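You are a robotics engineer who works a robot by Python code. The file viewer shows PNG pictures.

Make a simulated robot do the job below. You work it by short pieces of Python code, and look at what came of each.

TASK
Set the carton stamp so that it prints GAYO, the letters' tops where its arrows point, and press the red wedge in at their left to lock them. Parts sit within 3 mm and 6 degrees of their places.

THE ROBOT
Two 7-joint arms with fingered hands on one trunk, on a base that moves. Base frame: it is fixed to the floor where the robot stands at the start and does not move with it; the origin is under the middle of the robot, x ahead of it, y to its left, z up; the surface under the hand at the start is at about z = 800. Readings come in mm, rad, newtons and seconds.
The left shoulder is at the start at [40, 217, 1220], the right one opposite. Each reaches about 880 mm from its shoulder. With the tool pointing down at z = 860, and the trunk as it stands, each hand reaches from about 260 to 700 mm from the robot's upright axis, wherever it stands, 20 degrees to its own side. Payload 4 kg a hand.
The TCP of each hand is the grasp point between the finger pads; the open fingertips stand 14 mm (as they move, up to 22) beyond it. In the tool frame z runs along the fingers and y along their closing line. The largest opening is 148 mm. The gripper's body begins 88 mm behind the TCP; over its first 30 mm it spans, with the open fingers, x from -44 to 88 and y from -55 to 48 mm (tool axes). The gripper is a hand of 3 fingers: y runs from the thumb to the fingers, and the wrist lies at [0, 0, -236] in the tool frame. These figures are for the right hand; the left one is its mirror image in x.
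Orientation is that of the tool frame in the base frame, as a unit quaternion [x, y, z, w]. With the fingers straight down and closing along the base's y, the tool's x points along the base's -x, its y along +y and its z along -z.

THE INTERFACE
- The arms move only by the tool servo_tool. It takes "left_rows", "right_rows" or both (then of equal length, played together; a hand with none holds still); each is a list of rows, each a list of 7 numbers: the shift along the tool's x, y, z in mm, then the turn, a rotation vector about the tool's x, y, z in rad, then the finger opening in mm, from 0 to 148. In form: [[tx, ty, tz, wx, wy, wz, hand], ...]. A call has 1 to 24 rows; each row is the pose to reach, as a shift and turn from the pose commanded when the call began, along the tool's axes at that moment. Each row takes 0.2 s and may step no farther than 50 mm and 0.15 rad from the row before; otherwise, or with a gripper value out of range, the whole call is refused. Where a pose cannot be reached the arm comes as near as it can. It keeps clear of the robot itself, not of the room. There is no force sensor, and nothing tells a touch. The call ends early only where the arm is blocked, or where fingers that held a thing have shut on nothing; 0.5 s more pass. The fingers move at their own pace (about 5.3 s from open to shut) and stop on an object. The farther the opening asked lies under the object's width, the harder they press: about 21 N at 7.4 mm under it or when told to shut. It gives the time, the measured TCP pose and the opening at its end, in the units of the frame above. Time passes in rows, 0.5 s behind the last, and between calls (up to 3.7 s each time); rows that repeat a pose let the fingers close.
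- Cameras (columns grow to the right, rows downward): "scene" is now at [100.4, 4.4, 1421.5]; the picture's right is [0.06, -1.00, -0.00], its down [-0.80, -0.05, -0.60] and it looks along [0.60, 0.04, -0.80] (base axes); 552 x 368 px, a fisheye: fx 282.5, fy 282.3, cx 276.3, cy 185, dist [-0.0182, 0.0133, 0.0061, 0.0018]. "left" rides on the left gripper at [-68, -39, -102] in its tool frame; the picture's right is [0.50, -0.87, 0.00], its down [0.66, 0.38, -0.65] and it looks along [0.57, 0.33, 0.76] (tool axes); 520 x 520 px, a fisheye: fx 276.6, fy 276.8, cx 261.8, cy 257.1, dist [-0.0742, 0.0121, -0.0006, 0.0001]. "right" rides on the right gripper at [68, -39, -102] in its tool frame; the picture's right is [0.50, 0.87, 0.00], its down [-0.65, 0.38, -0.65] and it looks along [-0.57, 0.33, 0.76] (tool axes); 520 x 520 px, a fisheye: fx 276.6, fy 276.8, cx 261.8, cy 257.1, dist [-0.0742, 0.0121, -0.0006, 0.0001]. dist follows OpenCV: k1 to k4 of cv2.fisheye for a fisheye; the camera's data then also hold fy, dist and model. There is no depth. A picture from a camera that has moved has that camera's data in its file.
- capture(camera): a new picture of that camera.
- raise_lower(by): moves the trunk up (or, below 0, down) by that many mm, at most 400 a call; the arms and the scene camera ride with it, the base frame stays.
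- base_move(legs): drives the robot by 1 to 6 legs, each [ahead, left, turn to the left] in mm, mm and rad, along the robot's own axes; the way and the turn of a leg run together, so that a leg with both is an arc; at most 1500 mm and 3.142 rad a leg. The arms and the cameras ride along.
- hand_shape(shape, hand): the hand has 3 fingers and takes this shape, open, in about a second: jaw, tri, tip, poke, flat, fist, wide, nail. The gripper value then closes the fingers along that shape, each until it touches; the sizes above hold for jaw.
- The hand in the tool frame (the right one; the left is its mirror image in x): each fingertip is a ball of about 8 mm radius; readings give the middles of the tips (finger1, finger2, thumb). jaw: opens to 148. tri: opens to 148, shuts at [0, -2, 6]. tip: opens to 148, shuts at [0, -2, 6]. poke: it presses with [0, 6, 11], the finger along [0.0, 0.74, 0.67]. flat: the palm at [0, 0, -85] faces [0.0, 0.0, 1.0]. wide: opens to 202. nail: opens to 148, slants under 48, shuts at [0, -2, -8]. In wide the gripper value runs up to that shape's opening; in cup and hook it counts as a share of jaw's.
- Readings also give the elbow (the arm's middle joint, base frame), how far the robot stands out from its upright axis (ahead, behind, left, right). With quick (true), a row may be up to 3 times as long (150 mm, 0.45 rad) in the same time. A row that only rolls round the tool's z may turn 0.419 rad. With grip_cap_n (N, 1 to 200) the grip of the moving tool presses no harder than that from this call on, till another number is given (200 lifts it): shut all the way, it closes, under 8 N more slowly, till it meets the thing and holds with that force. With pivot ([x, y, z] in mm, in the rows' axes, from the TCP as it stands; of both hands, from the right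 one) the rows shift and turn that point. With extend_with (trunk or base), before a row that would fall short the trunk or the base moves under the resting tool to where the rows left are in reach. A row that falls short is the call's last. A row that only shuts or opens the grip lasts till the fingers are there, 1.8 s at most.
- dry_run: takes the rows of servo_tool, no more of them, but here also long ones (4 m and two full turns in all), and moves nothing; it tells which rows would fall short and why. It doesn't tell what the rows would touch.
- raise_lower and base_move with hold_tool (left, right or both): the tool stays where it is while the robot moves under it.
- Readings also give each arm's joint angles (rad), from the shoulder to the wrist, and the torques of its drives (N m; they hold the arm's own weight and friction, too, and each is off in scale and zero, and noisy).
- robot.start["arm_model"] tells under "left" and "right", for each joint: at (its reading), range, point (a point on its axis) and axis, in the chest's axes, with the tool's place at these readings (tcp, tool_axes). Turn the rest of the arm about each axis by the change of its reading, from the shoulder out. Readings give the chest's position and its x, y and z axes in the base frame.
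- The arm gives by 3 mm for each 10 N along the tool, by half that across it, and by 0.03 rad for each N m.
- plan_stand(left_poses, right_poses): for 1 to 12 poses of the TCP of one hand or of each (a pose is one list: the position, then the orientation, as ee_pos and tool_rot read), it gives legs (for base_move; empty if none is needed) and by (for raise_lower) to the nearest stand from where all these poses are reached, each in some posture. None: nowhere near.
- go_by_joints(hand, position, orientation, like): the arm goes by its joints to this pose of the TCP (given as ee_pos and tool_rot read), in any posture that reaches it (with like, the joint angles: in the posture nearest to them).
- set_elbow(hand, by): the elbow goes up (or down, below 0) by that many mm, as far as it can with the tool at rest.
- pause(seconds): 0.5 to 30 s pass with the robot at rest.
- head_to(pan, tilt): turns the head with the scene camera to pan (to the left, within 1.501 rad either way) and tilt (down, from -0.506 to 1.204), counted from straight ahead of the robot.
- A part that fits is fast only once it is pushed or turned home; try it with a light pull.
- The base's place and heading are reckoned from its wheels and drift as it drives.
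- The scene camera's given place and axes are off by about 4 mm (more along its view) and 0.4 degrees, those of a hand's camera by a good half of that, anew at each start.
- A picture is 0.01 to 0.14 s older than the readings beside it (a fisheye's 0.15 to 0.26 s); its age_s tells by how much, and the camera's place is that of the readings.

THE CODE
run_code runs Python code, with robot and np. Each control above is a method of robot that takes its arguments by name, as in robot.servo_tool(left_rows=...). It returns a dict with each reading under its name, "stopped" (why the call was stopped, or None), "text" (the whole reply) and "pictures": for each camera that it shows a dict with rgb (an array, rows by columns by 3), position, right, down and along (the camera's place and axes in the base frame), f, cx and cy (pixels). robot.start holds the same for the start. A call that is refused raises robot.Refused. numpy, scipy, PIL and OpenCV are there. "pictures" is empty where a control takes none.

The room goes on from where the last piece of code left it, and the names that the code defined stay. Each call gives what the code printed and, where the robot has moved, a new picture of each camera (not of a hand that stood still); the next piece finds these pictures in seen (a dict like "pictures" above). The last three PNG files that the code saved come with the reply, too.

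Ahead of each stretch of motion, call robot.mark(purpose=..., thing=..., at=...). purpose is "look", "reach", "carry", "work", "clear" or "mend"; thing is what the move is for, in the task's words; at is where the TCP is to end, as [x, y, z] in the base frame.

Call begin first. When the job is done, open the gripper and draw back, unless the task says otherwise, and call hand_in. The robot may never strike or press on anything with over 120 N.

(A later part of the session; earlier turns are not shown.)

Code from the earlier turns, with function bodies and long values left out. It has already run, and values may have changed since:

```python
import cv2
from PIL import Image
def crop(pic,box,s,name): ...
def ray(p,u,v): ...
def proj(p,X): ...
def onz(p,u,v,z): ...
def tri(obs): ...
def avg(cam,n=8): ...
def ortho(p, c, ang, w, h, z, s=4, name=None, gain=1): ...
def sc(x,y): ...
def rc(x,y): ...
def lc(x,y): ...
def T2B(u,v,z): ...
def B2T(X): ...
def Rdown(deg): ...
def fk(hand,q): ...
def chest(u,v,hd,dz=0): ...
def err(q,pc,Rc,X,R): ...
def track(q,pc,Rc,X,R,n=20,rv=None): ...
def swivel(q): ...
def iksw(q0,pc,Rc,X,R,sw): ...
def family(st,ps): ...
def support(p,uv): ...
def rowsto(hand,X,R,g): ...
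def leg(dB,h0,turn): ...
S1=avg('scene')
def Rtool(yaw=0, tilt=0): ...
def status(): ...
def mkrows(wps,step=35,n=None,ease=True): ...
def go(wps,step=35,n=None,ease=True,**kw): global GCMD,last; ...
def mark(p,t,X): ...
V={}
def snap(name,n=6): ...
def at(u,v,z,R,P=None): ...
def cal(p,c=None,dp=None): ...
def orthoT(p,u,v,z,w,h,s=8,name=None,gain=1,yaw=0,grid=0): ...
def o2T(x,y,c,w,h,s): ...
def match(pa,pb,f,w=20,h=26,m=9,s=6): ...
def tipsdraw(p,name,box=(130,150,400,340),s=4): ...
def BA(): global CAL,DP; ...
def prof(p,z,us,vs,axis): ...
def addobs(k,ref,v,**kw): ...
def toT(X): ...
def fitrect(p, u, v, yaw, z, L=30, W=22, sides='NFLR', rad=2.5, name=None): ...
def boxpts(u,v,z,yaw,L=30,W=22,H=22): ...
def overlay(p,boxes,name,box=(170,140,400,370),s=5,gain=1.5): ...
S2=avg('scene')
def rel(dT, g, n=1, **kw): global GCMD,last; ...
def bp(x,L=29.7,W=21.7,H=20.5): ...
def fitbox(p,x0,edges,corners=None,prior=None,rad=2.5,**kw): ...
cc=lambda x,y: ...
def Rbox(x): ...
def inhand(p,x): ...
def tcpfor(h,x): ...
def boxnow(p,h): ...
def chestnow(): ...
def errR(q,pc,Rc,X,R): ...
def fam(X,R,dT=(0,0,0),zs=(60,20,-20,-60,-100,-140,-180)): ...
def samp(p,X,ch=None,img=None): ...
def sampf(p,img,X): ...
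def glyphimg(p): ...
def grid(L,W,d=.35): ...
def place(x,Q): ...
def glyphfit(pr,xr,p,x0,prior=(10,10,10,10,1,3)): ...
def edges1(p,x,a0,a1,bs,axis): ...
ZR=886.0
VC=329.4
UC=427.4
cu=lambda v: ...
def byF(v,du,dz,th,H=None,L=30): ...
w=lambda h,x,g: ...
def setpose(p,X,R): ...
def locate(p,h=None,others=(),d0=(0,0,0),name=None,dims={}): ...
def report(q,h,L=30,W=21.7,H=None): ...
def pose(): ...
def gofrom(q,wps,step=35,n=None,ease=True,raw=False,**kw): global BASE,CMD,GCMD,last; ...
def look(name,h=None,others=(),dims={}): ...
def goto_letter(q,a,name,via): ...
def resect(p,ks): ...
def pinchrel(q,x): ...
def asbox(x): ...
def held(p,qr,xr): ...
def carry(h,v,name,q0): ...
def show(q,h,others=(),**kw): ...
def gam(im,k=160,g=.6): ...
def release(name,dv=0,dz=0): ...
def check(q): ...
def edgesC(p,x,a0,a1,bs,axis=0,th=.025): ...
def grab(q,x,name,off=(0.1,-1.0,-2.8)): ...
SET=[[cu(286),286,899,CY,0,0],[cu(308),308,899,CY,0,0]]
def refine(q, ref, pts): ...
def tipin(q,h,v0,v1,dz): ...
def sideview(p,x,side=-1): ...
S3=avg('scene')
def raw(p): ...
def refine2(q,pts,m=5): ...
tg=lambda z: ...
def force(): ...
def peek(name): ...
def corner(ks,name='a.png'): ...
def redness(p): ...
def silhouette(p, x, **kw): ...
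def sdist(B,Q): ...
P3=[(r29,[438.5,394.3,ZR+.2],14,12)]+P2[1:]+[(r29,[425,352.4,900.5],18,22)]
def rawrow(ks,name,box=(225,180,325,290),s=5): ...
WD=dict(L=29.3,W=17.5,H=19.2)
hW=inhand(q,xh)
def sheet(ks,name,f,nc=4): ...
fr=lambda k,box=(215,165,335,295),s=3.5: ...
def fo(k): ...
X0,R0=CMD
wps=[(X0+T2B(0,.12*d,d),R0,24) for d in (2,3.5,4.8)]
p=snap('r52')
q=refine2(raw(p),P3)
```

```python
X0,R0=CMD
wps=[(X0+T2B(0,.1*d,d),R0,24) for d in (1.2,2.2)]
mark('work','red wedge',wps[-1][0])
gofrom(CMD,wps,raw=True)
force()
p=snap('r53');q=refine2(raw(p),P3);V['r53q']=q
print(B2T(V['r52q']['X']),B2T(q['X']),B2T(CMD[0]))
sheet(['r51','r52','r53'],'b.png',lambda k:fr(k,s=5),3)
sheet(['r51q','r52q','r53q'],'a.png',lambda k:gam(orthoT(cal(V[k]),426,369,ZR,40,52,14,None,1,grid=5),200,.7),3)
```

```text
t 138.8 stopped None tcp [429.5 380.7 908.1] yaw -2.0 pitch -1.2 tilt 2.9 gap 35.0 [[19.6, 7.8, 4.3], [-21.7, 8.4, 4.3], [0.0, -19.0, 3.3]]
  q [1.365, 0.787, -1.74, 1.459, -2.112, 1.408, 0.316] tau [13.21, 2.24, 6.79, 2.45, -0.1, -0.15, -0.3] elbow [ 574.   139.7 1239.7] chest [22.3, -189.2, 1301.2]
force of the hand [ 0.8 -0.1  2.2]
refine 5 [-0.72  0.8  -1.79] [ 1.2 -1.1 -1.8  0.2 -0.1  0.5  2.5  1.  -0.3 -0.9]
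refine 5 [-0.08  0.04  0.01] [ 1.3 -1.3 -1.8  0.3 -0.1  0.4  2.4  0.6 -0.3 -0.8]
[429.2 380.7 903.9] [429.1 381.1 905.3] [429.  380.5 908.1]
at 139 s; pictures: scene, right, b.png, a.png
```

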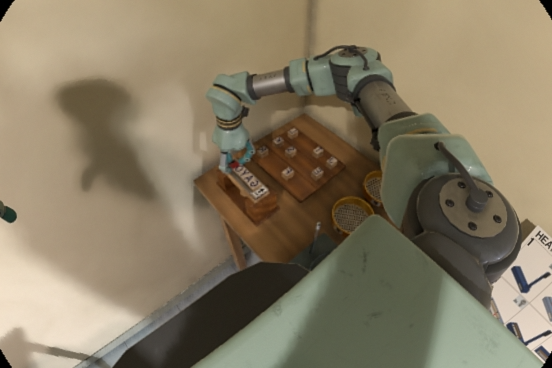

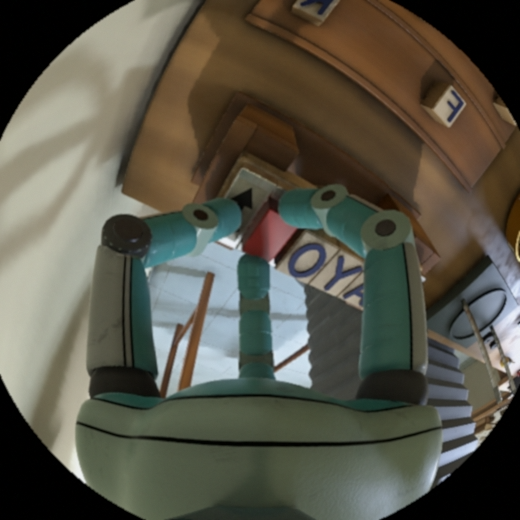

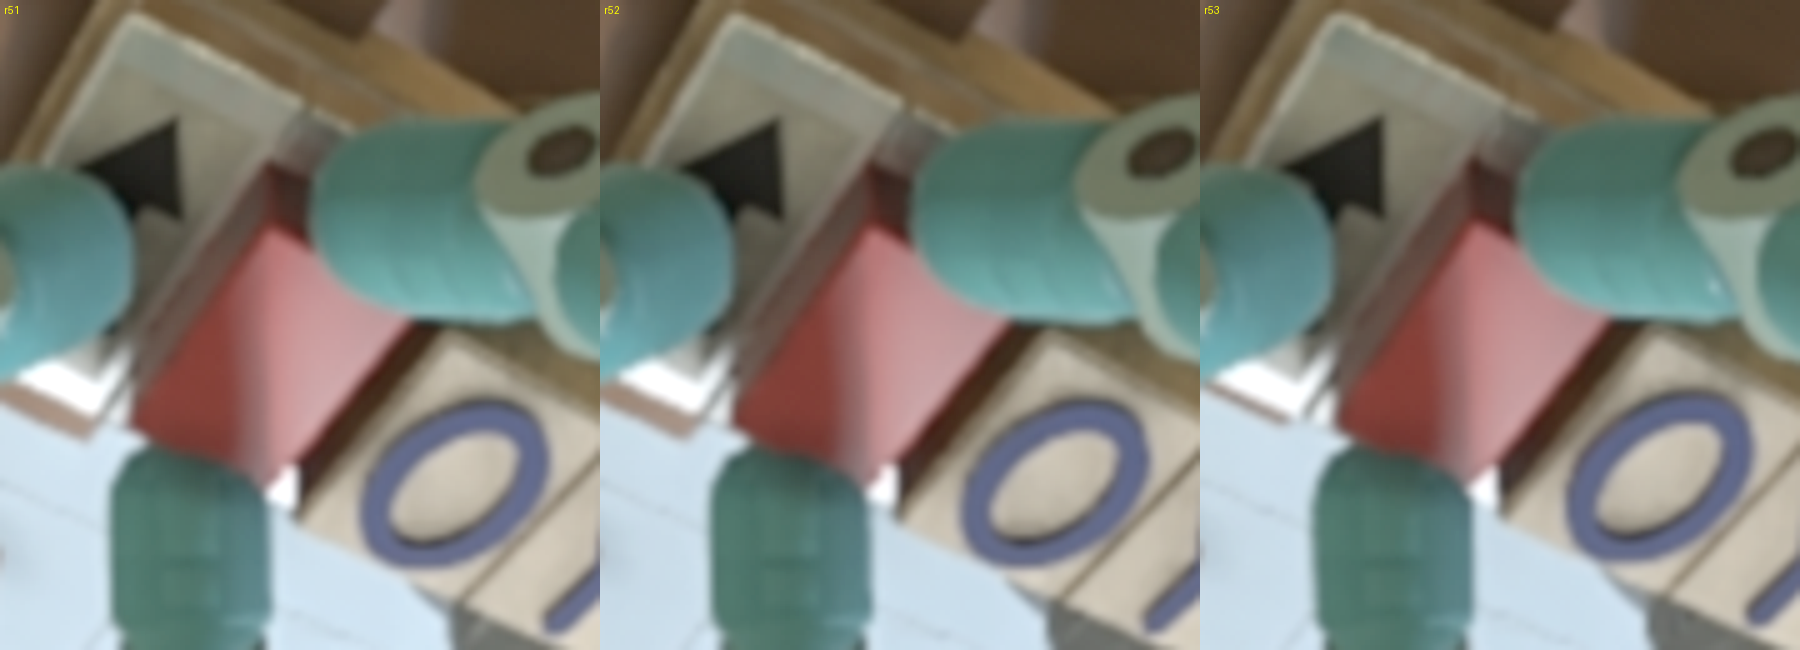

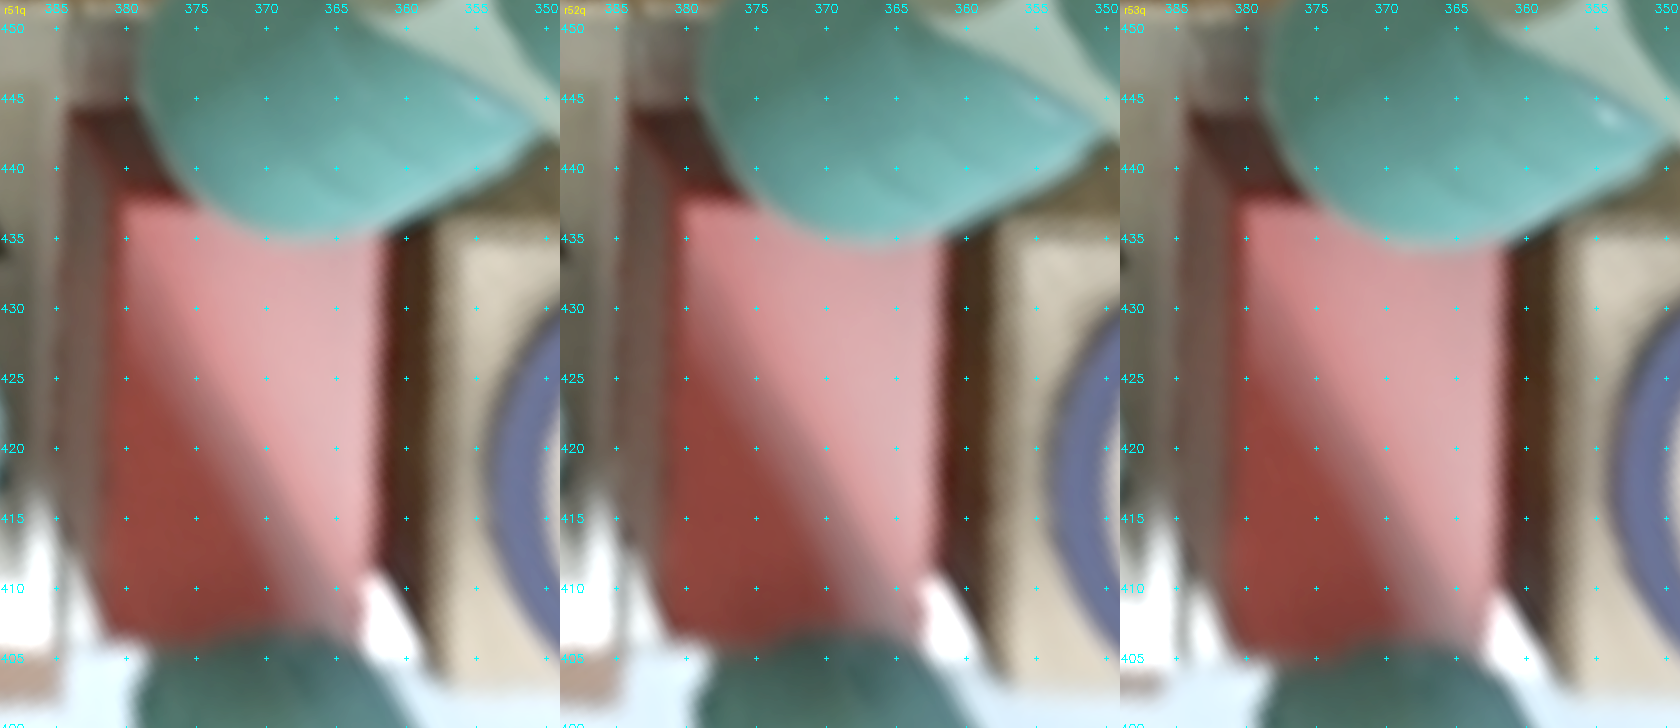

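```python
def track(ka,kb,pts,r=7):
    A=V[ka]['rgb'].astype(np.float32).mean(2);B=V[kb]['rgb'].astype(np.float32).mean(2);out={}
    for n,(x,y) in pts.items():
        s=8;m=8
        a=cv2.resize(A[y-r:y+r+1,x-r:x+r+1],None,fx=s,fy=s,interpolation=cv2.INTER_CUBIC)
        b=cv2.resize(B[y-r-m:y+r+m+1,x-r-m:x+r+m+1],None,fx=s,fy=s,interpolation=cv2.INTER_CUBIC)
        _,mx,_,(i,j)=cv2.minMaxLoc(cv2.matchTemplate(b,a,cv2.TM_CCOEFF_NORMED));out[n]=(round(i/s-m,1),round(j/s-m,1),round(mx,2))
    print(ka,kb,out)
PT=dict(trayF=(445,105),cradle=(245,97),cradle2=(290,124),stampcorner=(242,168),arrow=(246,195),wedge=(269,210),O=(306,250),Y=(340,277))
track('r51','r52',PT);track('r52','r53',PT);track('r51','r50',PT)
def ana(ka,kb,box=(180,80,400,310),s=4):
    f=lambda k:np.array(Image.fromarray(V[k]['rgb']).crop(box).resize(((box[2]-box[0])*s,(box[3]-box[1])*s),Image.BICUBIC))
    return np.hstack([gam(f(ka),220,.7),gam(f(kb),220,.7)])
Image.fromarray(ana('r52','r53')).save('a.png')
Image.fromarray(np.vstack([ana('r44','r45',s=3),ana('r46','r43',s=3)])).save('b.png')
crop(avg('scene',12),(205,140,295,230),11,'c.png')
```

```text
r51 r52 {'trayF': (-0.5, 0.2, 1.0), 'cradle': (-0.2, 0.1, 0.99), 'cradle2': (-0.2, -0.2, 0.97), 'stampcorner': (0.5, 0.1, 0.98), 'arrow': (0.5, 0.0, 1.0), 'wedge': (0.1, -0.2, 1.0), 'O': (-0.1, -0.1, 1.0), 'Y': (-0.1, -0.4, 1.0)}
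r52 r53 {'trayF': (-2.9, -1.0, 1.0), 'cradle': (-0.4, -0.1, 0.99), 'cradle2': (-1.0, -0.5, 0.99), 'stampcorner': (0.4, -0.4, 0.95), 'arrow': (0.5, -0.4, 1.0), 'wedge': (0.8, -0.9, 1.0), 'O': (1.1, -1.6, 0.99), 'Y': (0.9, -2.0, 0.99)}
r51 r50 {'trayF': (-2.1, -0.2, 1.0), 'cradle': (0.0, 0.1, 0.99), 'cradle2': (-0.5, -0.1, 0.99), 'stampcorner': (0.4, -1.5, 0.96), 'arrow': (-0.1, -1.6, 1.0), 'wedge': (1.6, -0.4, 0.98), 'O': (-1.2, -2.6, 0.99), 'Y': (-1.4, -2.9, 1.0)}
at 141 s; pictures: a.png, b.png, c.png
```

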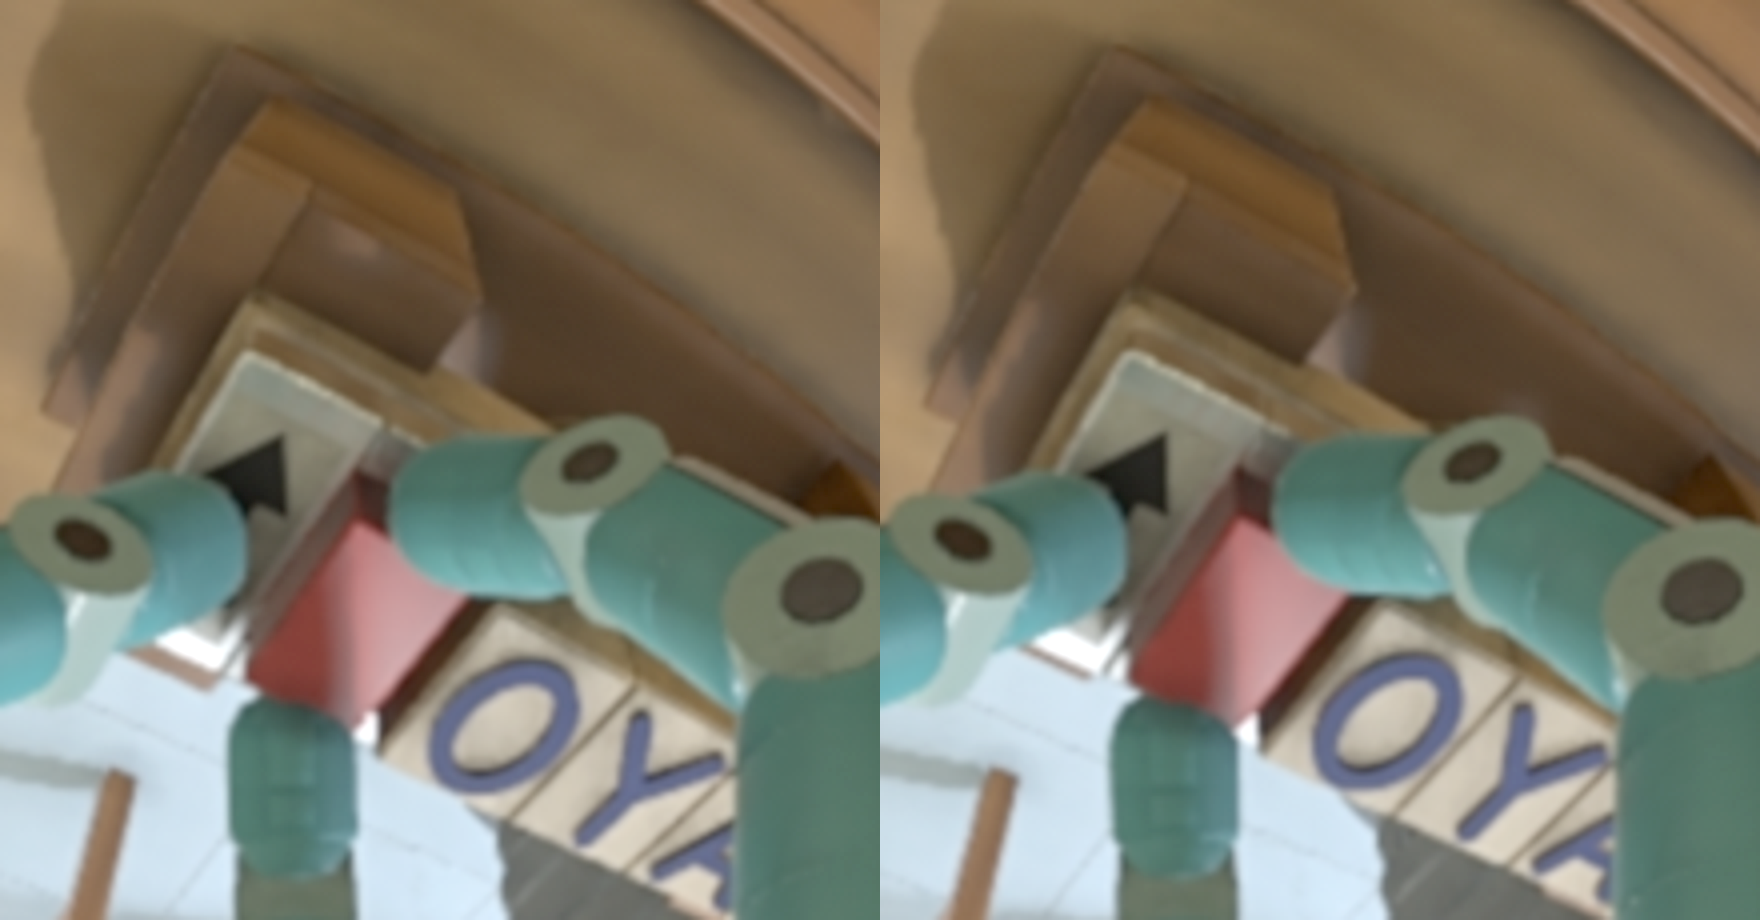

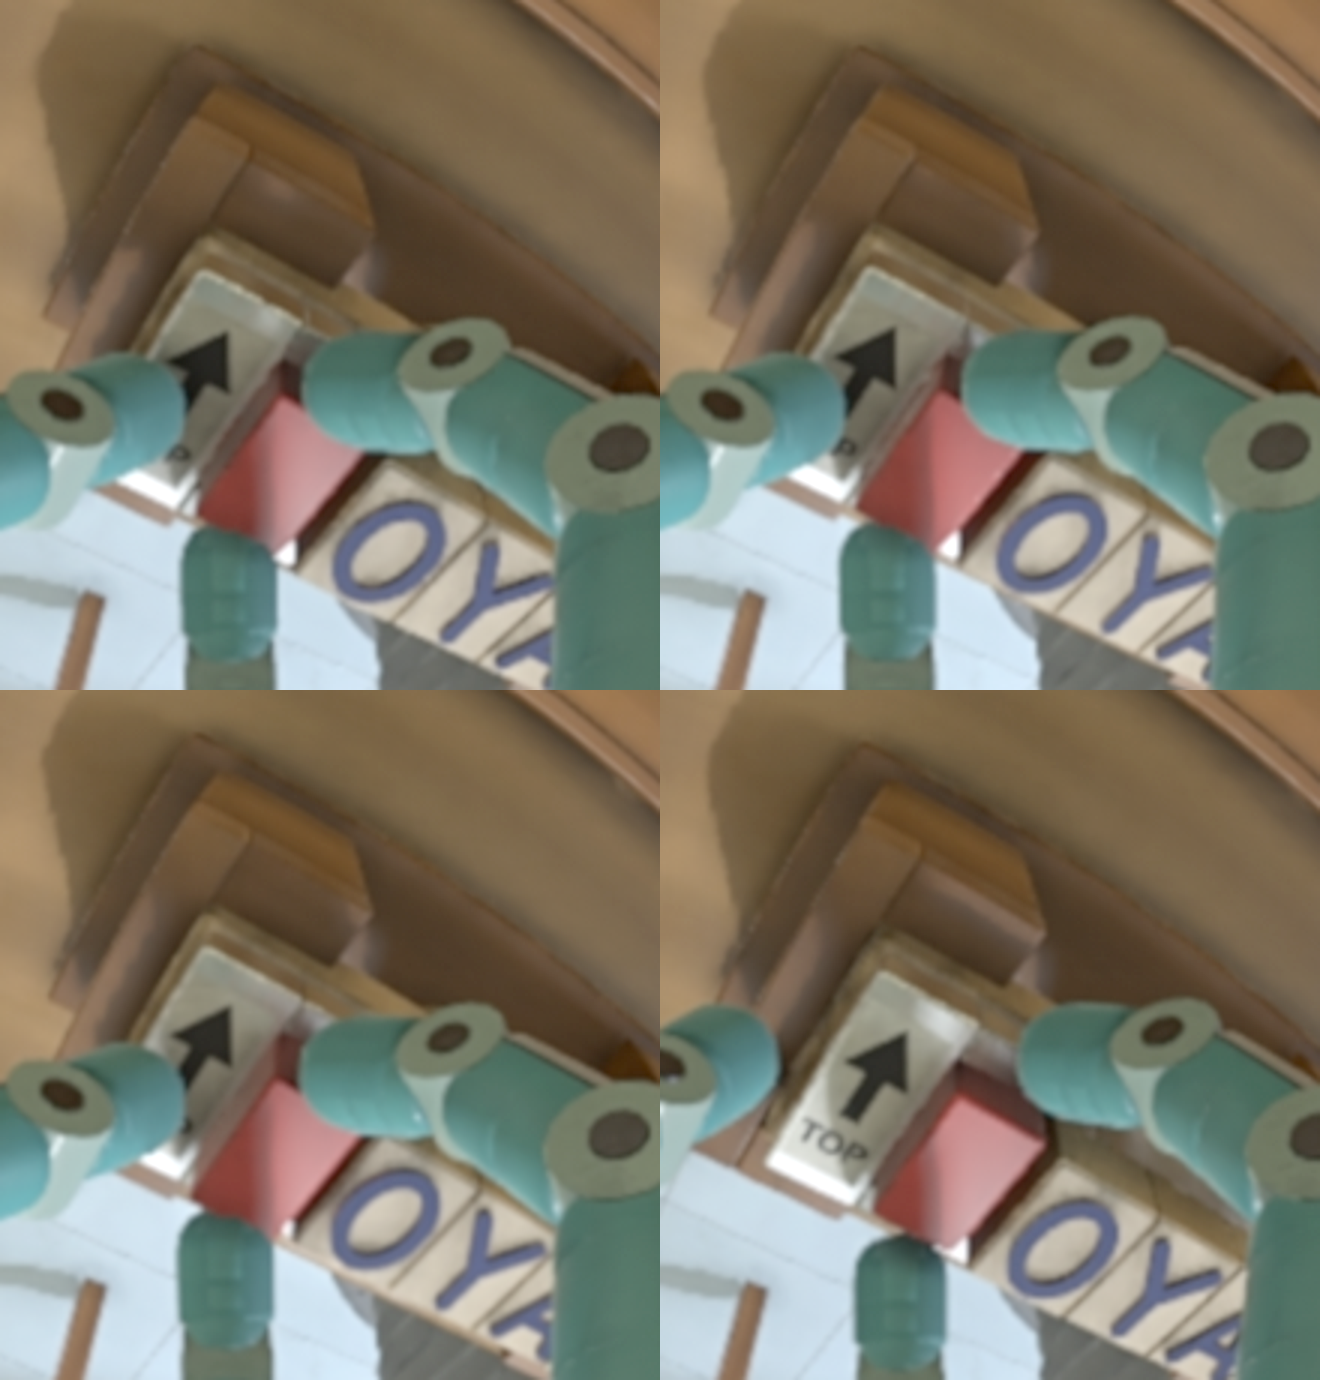

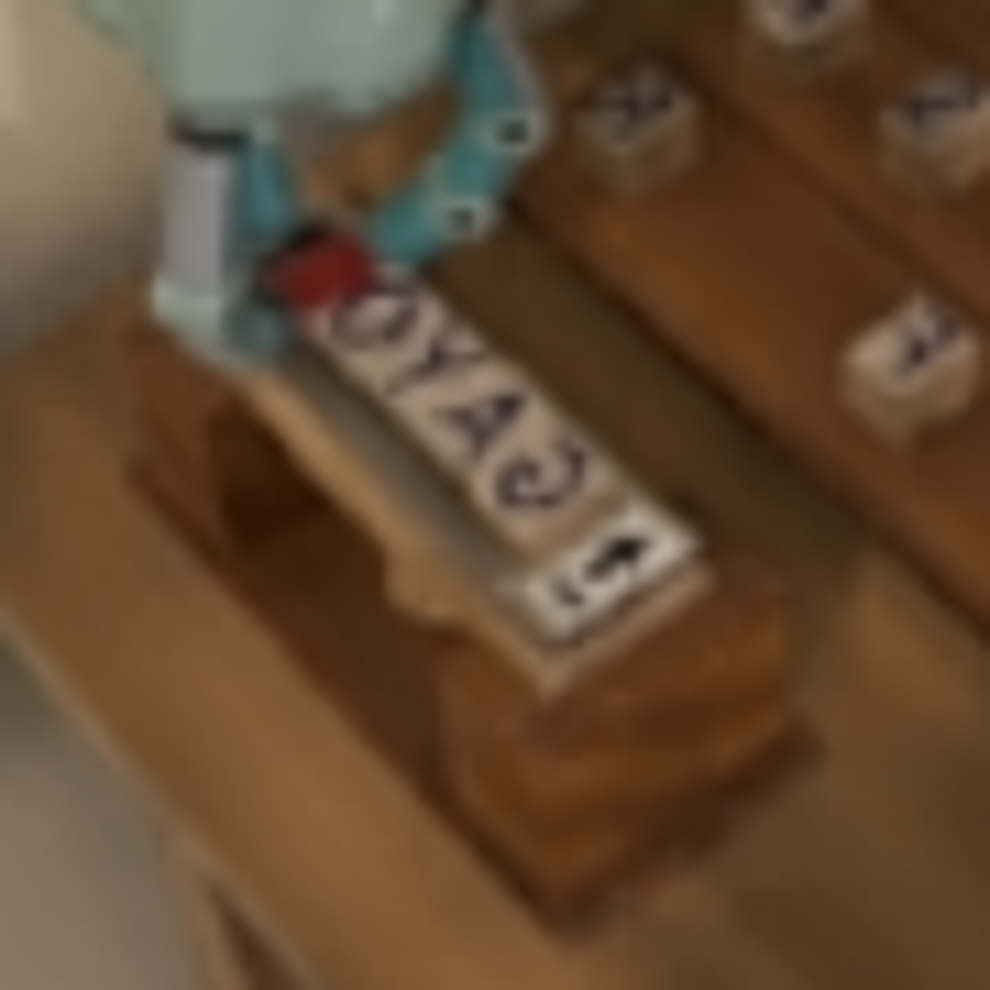

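```python
PS=[P3[0],P3[1],P3[4]]
def edges(k):
    qq=refine2(V[k],PS);s=20
    im=orthoT(cal(qq),428,373,895.5,30,40,s).astype(np.float32)
    U=lambda y:428+(40*s/2-y)/s;Vv=lambda x:373+(30*s/2-x)/s
    Y=lambda u:int(40*s/2-(u-428)*s);X=lambda v:int(30*s/2-(v-373)*s)
    def pk(pr,i0):
        g=np.linalg.norm(np.gradient(cv2.GaussianBlur(pr,(1,0),sigmaX=0.01,sigmaY=5),axis=0),axis=1);return i0+g.argmax()
    far=U(pk(im[Y(445):Y(440),X(381):X(379)].mean(1),Y(445)))
    near=U(pk(im[Y(416):Y(411.5),X(382):X(380.5)].mean(1),Y(416)))
    left=Vv(pk(im[Y(441):Y(437),X(384.5):X(379)].mean(0),X(384.5)))
    right=Vv(pk(im[Y(434):Y(422),X(368):X(363.3)].mean(0),X(368)))
    return k,np.round([far,near,left,right],2)
res=[edges(k) for k in ['r42q','r43q','r44q','r50q','r51q','r52q']]
for r_ in res: print(r_)
```

```text
refine 3 [-0.27 -0.13 -0.59] [ 0.2 -0.3 -0.7  0.3  0.1  0. ]
refine 3 [-0.04  0.02  0.05] [ 0.2 -0.4 -0.6  0.2  0.1  0.1]
refine 3 [-0.26 -0.04 -0.59] [ 0.4 -0.3 -1.4  0.7  0.1 -0.1]
refine 3 [0.   0.05 0.05] [ 0.4 -0.4 -1.4  0.7  0.1 -0. ]
refine 3 [-0.37 -0.32 -0.76] [ 0.4 -0.4 -1.6  0.8  0.  -0.1]
refine 3 [0.01 0.05 0.06] [ 0.4 -0.5 -1.6  0.8  0.1 -0. ]
refine 3 [-0.33 -0.19 -0.71] [ 0.5 -0.5 -1.5  0.8  0.  -0. ]
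refine 3 [-0.18 -0.05 -0.11] [ 0.5 -0.6 -1.5  0.7  0.   0. ]
refine 3 [-0.4  -0.23 -0.77] [ 0.4 -0.4 -1.4  0.7  0.  -0.1]
refine 3 [-0.12 -0.06 -0.13] [ 0.4 -0.5 -1.3  0.8  0.  -0. ]
refine 3 [-0.44 -0.19 -0.86] [ 0.6 -0.5 -1.3  0.8 -0.  -0. ]
refine 3 [-0.12 -0.06 -0.12] [ 0.4 -0.5 -1.4  0.9  0.  -0. ]
('r42q', array([442.4 , 414.3 , 382.75, 366.1 ]))
('r43q', array([442.25, 413.35, 382.75, 366.1 ]))
('r44q', array([442.4, 413.9, 382.5, 366.1]))
('r50q', array([442.1 , 412.6 , 380.95, 364.4 ]))
('r51q', array([442.45, 413.6 , 382.45, 366.1 ]))
('r52q', array([442.45, 413.5 , 382.5 , 366.2 ]))
at 141 s; pictures: none, as the robot has not moved
```

```python
X0,R0=CMD
wps=[(X0+T2B(0,-.11*d,-d),R0,24) for d in (2.5,4.5,6,7)]
mark('work','red wedge',wps[-1][0])
gofrom(CMD,wps,raw=True)
force()
p=snap('r54');q=refine2(raw(p),P3);V['r54q']=q
print(B2T(q['X']),B2T(CMD[0]));print(edges('r54q'))
track('r51','r54',PT)
sheet(['r51','r53','r54'],'b.png',lambda k:fr(k,s=5),3)
```

```text
t 142.0 stopped None tcp [428.5 378.8 903. ] yaw -2.0 pitch -0.9 tilt 3.0 gap 35.4 [[20.4, 6.6, 4.9], [-22.9, 7.5, 4.1], [0.0, -19.0, 3.3]]
  q [1.354, 0.785, -1.738, 1.454, -2.115, 1.4, 0.319] tau [10.3, 3.31, 5.29, 3.16, -0.02, 0.03, -0.23] elbow [ 571.7  140.  1237.2] chest [22.4, -187.7, 1301.4]
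force of the hand [ 1.3 -1.1 -2.4]
refine 5 [0.01 1.95 1.05] [ 0.4 -0.7 -1.8  0.3  0.   0.2  0.4  0.3 -0.2 -0.3]
refine 5 [ 0.04 -0.02  0.02] [ 0.4 -0.7 -1.8  0.3  0.1  0.2  0.3  0.5 -0.2 -0.4]
[429.  380.8 903.4] [429.  379.7 901.1]
refine 3 [-0.11 -0.   -0.39] [ 0.4 -0.4 -1.5  0.7  0.1 -0. ]
refine 3 [-0.13 -0.07 -0.14] [ 0.4 -0.5 -1.4  0.7  0.  -0. ]
('r54q', array([442.5 , 413.75, 382.4 , 366.05]))
r51 r54 {'trayF': (-0.2, 0.2, 1.0), 'cradle': (-0.1, 0.1, 0.99), 'cradle2': (0.0, 0.1, 0.98), 'stampcorner': (1.2, 0.8, 0.96), 'arrow': (1.1, 0.6, 1.0), 'wedge': (1.0, 0.8, 0.99), 'O': (0.8, 0.4, 1.0), 'Y': (0.5, 0.4, 1.0)}
at 142 s; pictures: scene, right, b.png
```

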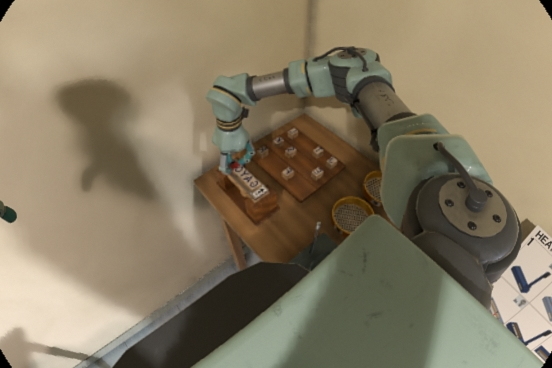

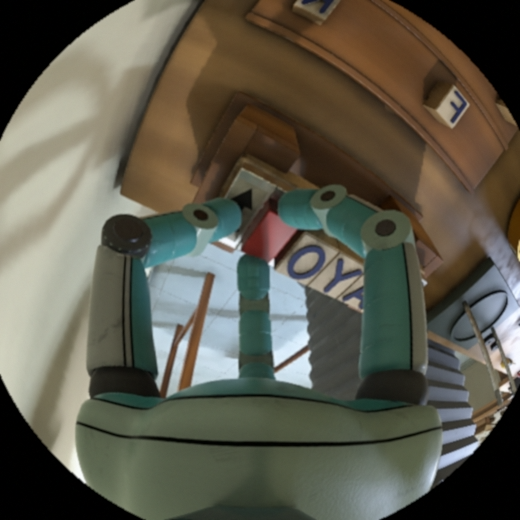

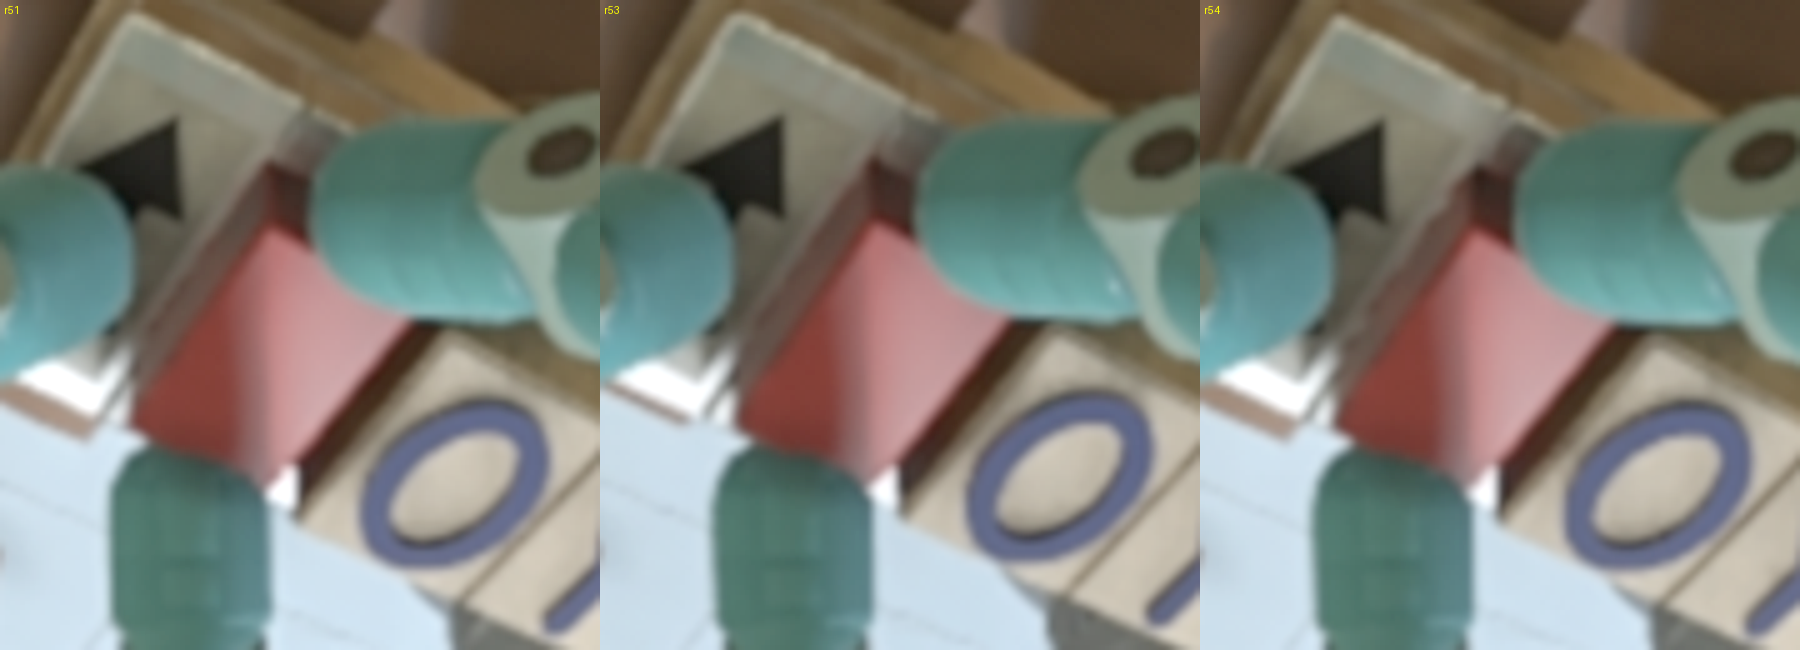

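```python
X0,R0=CMD
off=[((0,.2,1.5),24),((0,.2,1.5),42),((0,.4,6),46),((0,.5,18),50),((0,-3,40),55),((0,-13,68),60),((0,-27,94),65),((0,-37,110),70),((0,-40,115),74)]
wps=[(X0+T2B(*d),R0,g) for d,g in off]
mark('clear','red wedge',wps[-1][0])
gofrom(CMD,wps,raw=True)
p=snap('r55',10);q=refine2(raw(p),P3);V['r55q']=q
Image.fromarray(gam(orthoT(cal(q),UC,VC,898,190,90,8,None,1,grid=10),230,.8)).save('a.png')
S4=avg('scene',16);crop(S4,(205,140,295,230),11,'c.png')
```

```text
t 144.9 stopped None tcp [ 428.8  339.7 1015.3] yaw -2.0 pitch -0.9 tilt 3.0 gap 73.0 [[39.1, 22.2, 6.5], [-38.2, 22.1, 5.7], [0.0, -43.6, 5.4]]
  q [1.581, 0.927, -1.738, 1.759, -2.114, 1.632, 0.358] tau [11.26, 0.77, 6.97, 3.23, 0.1, -0.09, -0.22] elbow [ 607.6  111.5 1298.4] chest [21.7, -188.2, 1299.6]
refine 5 [-0.06  1.11  0.56] [-0.1  0.2  0.1 -0.5  0.2 -0.1  0.1  0.1 -0.3  0.2]
refine 5 [-0.    0.01 -0.04] [-0.1  0.2  0.  -0.4  0.2 -0.1  0.1  0.2 -0.3  0.1]
at 145 s; pictures: scene, right, a.png, c.png
```

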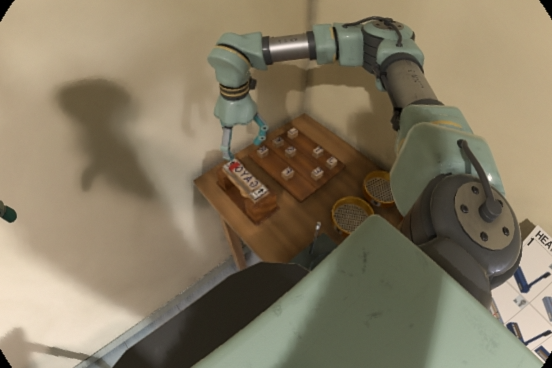

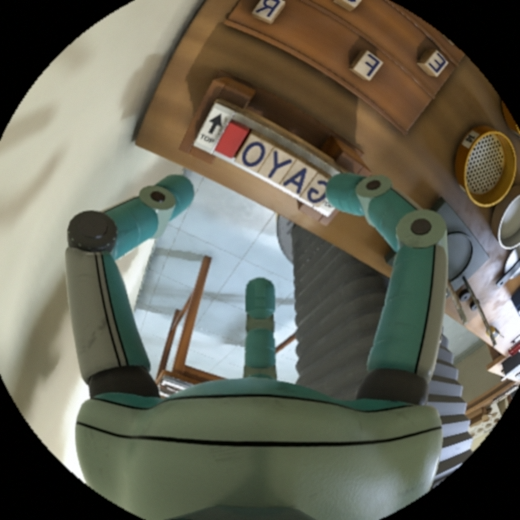

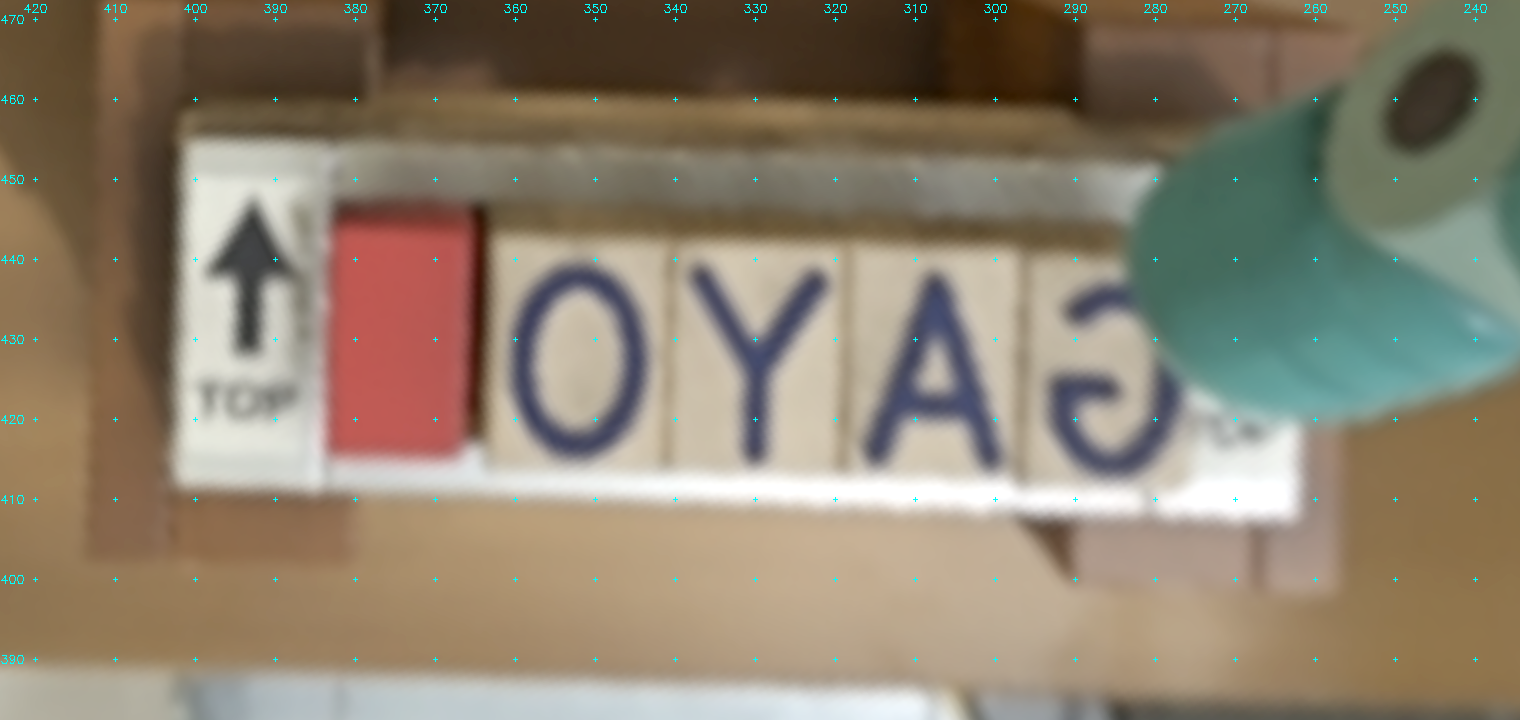

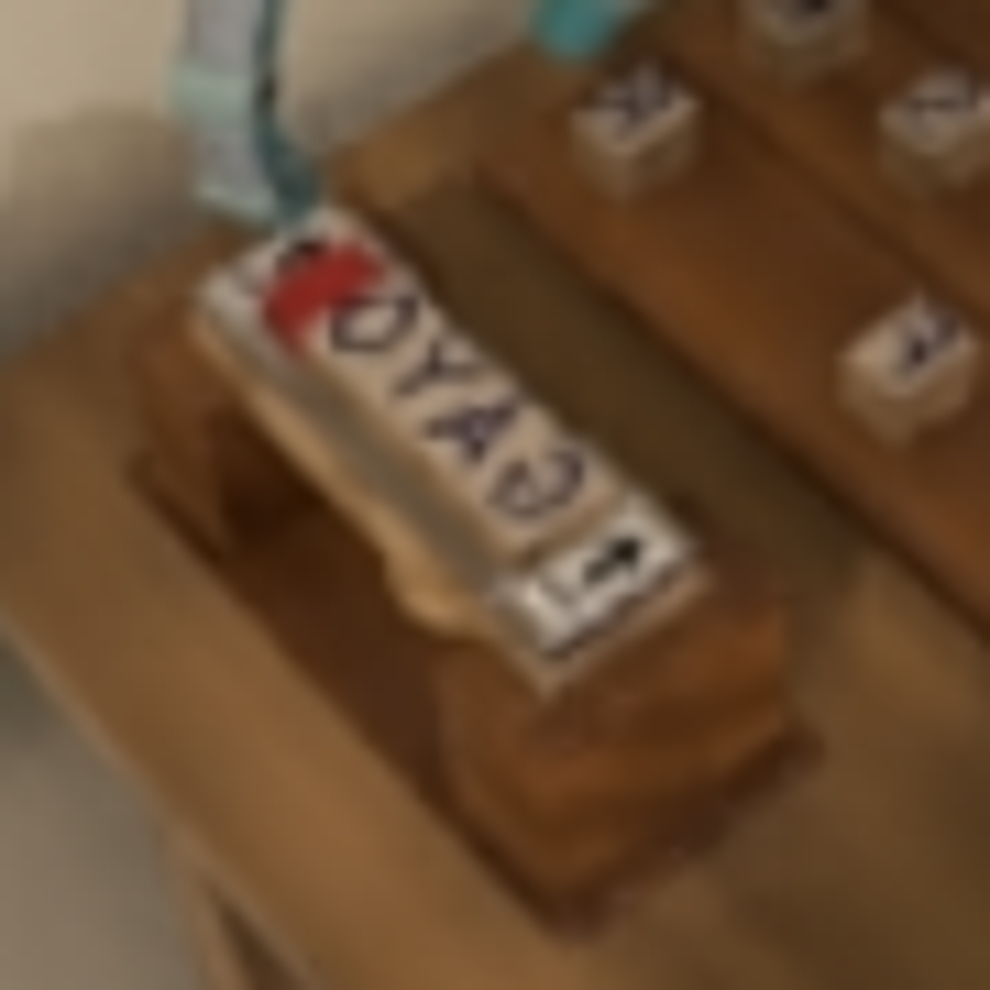

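```python
try: check(q)
except Exception as e: print('check',e)
print(SET)
f=lambda S:gam(np.array(Image.fromarray(S['rgb']).crop((180,100,410,280)).resize((920,720),Image.BICUBIC)),220,.75)
Image.fromarray(np.hstack([f(S3),f(S4)])).save('b.png')
Image.fromarray(np.hstack([f(S2),f(S1)])).save('c.png')
Image.fromarray(gam(orthoT(cal(q),UC,VC,900,160,60,8,None,1),230,.8)[:,::-1]).save('a.png')
```

```text
glyph [425.67 285.48 897.11  -1.86  -0.     0.  ] rms 0.837
glyph [425.31 306.77 894.45  -1.26  -0.01  -0.01] rms 0.278
glyph [424.21 328.41 888.85  -1.67   0.    -0.  ] rms 0.239
glyph [426.58 351.81 895.25  -1.13  -0.     0.  ] rms 0.227
[[426.30197999999996, 286, 899, -1.45, 0, 0], [426.85857999999996, 308, 899, -1.45, 0, 0], [427.41517999999996, 330, 899, -1.45, 0, 0], [427.97177999999997, 352, 899, -1.45, 0, 0]]
at 145 s; pictures: b.png, c.png, a.png
```

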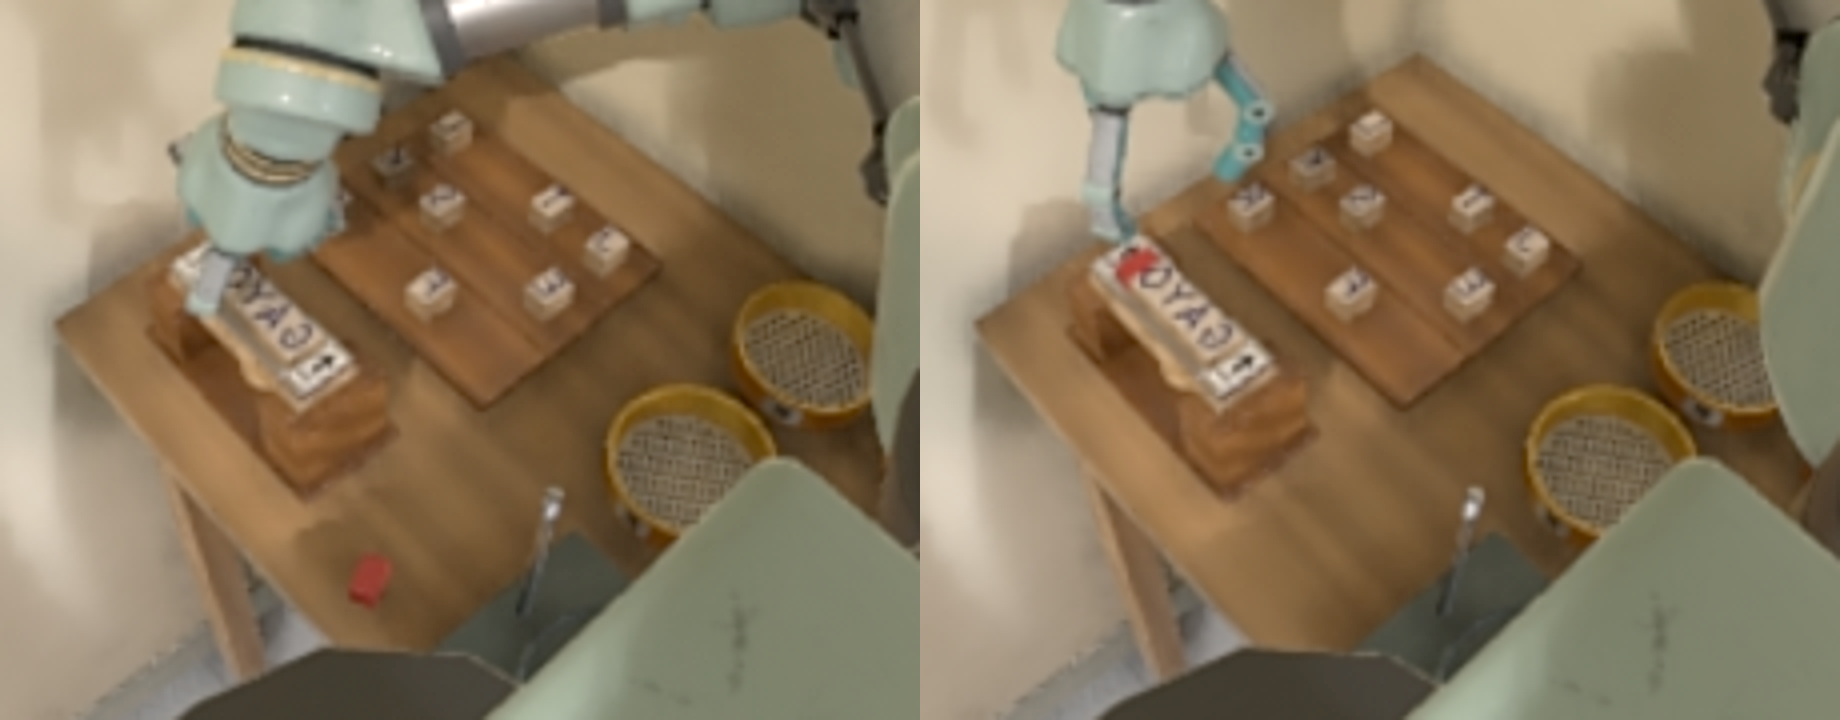

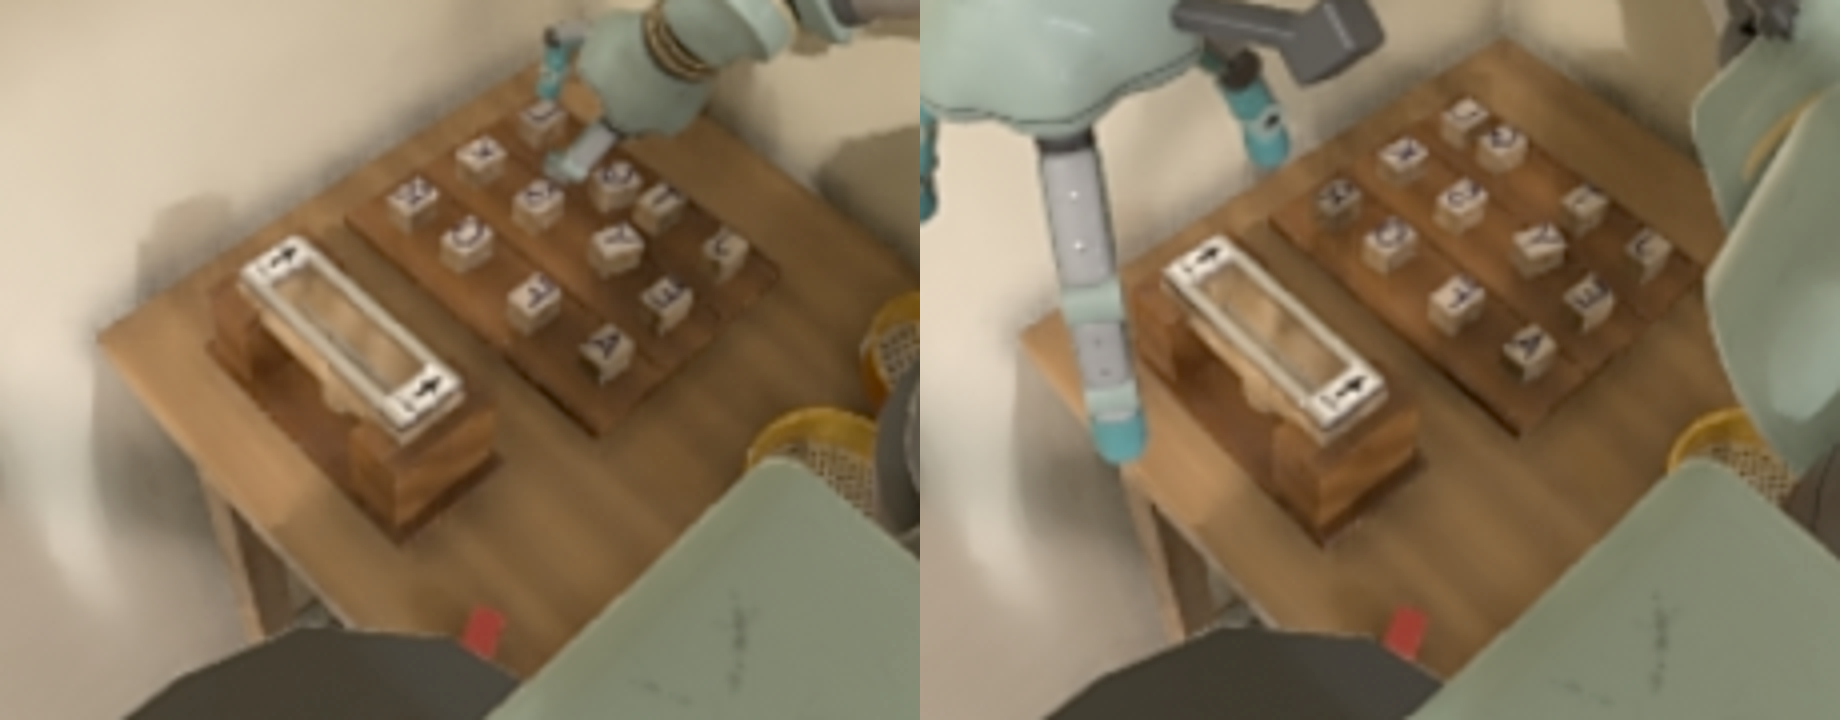

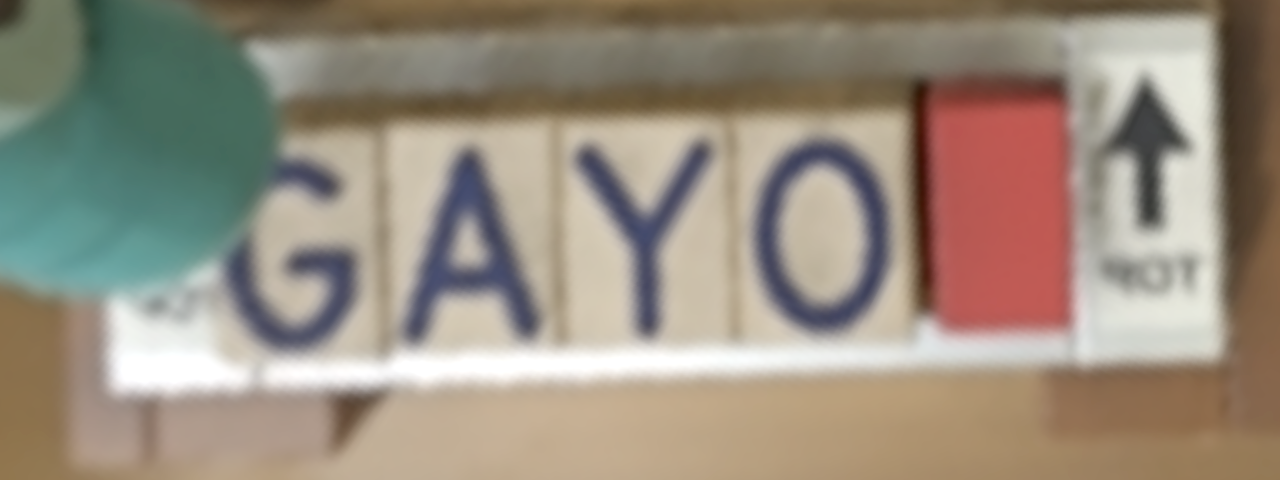

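Request:
hand_in()

```text
Handed in.
```

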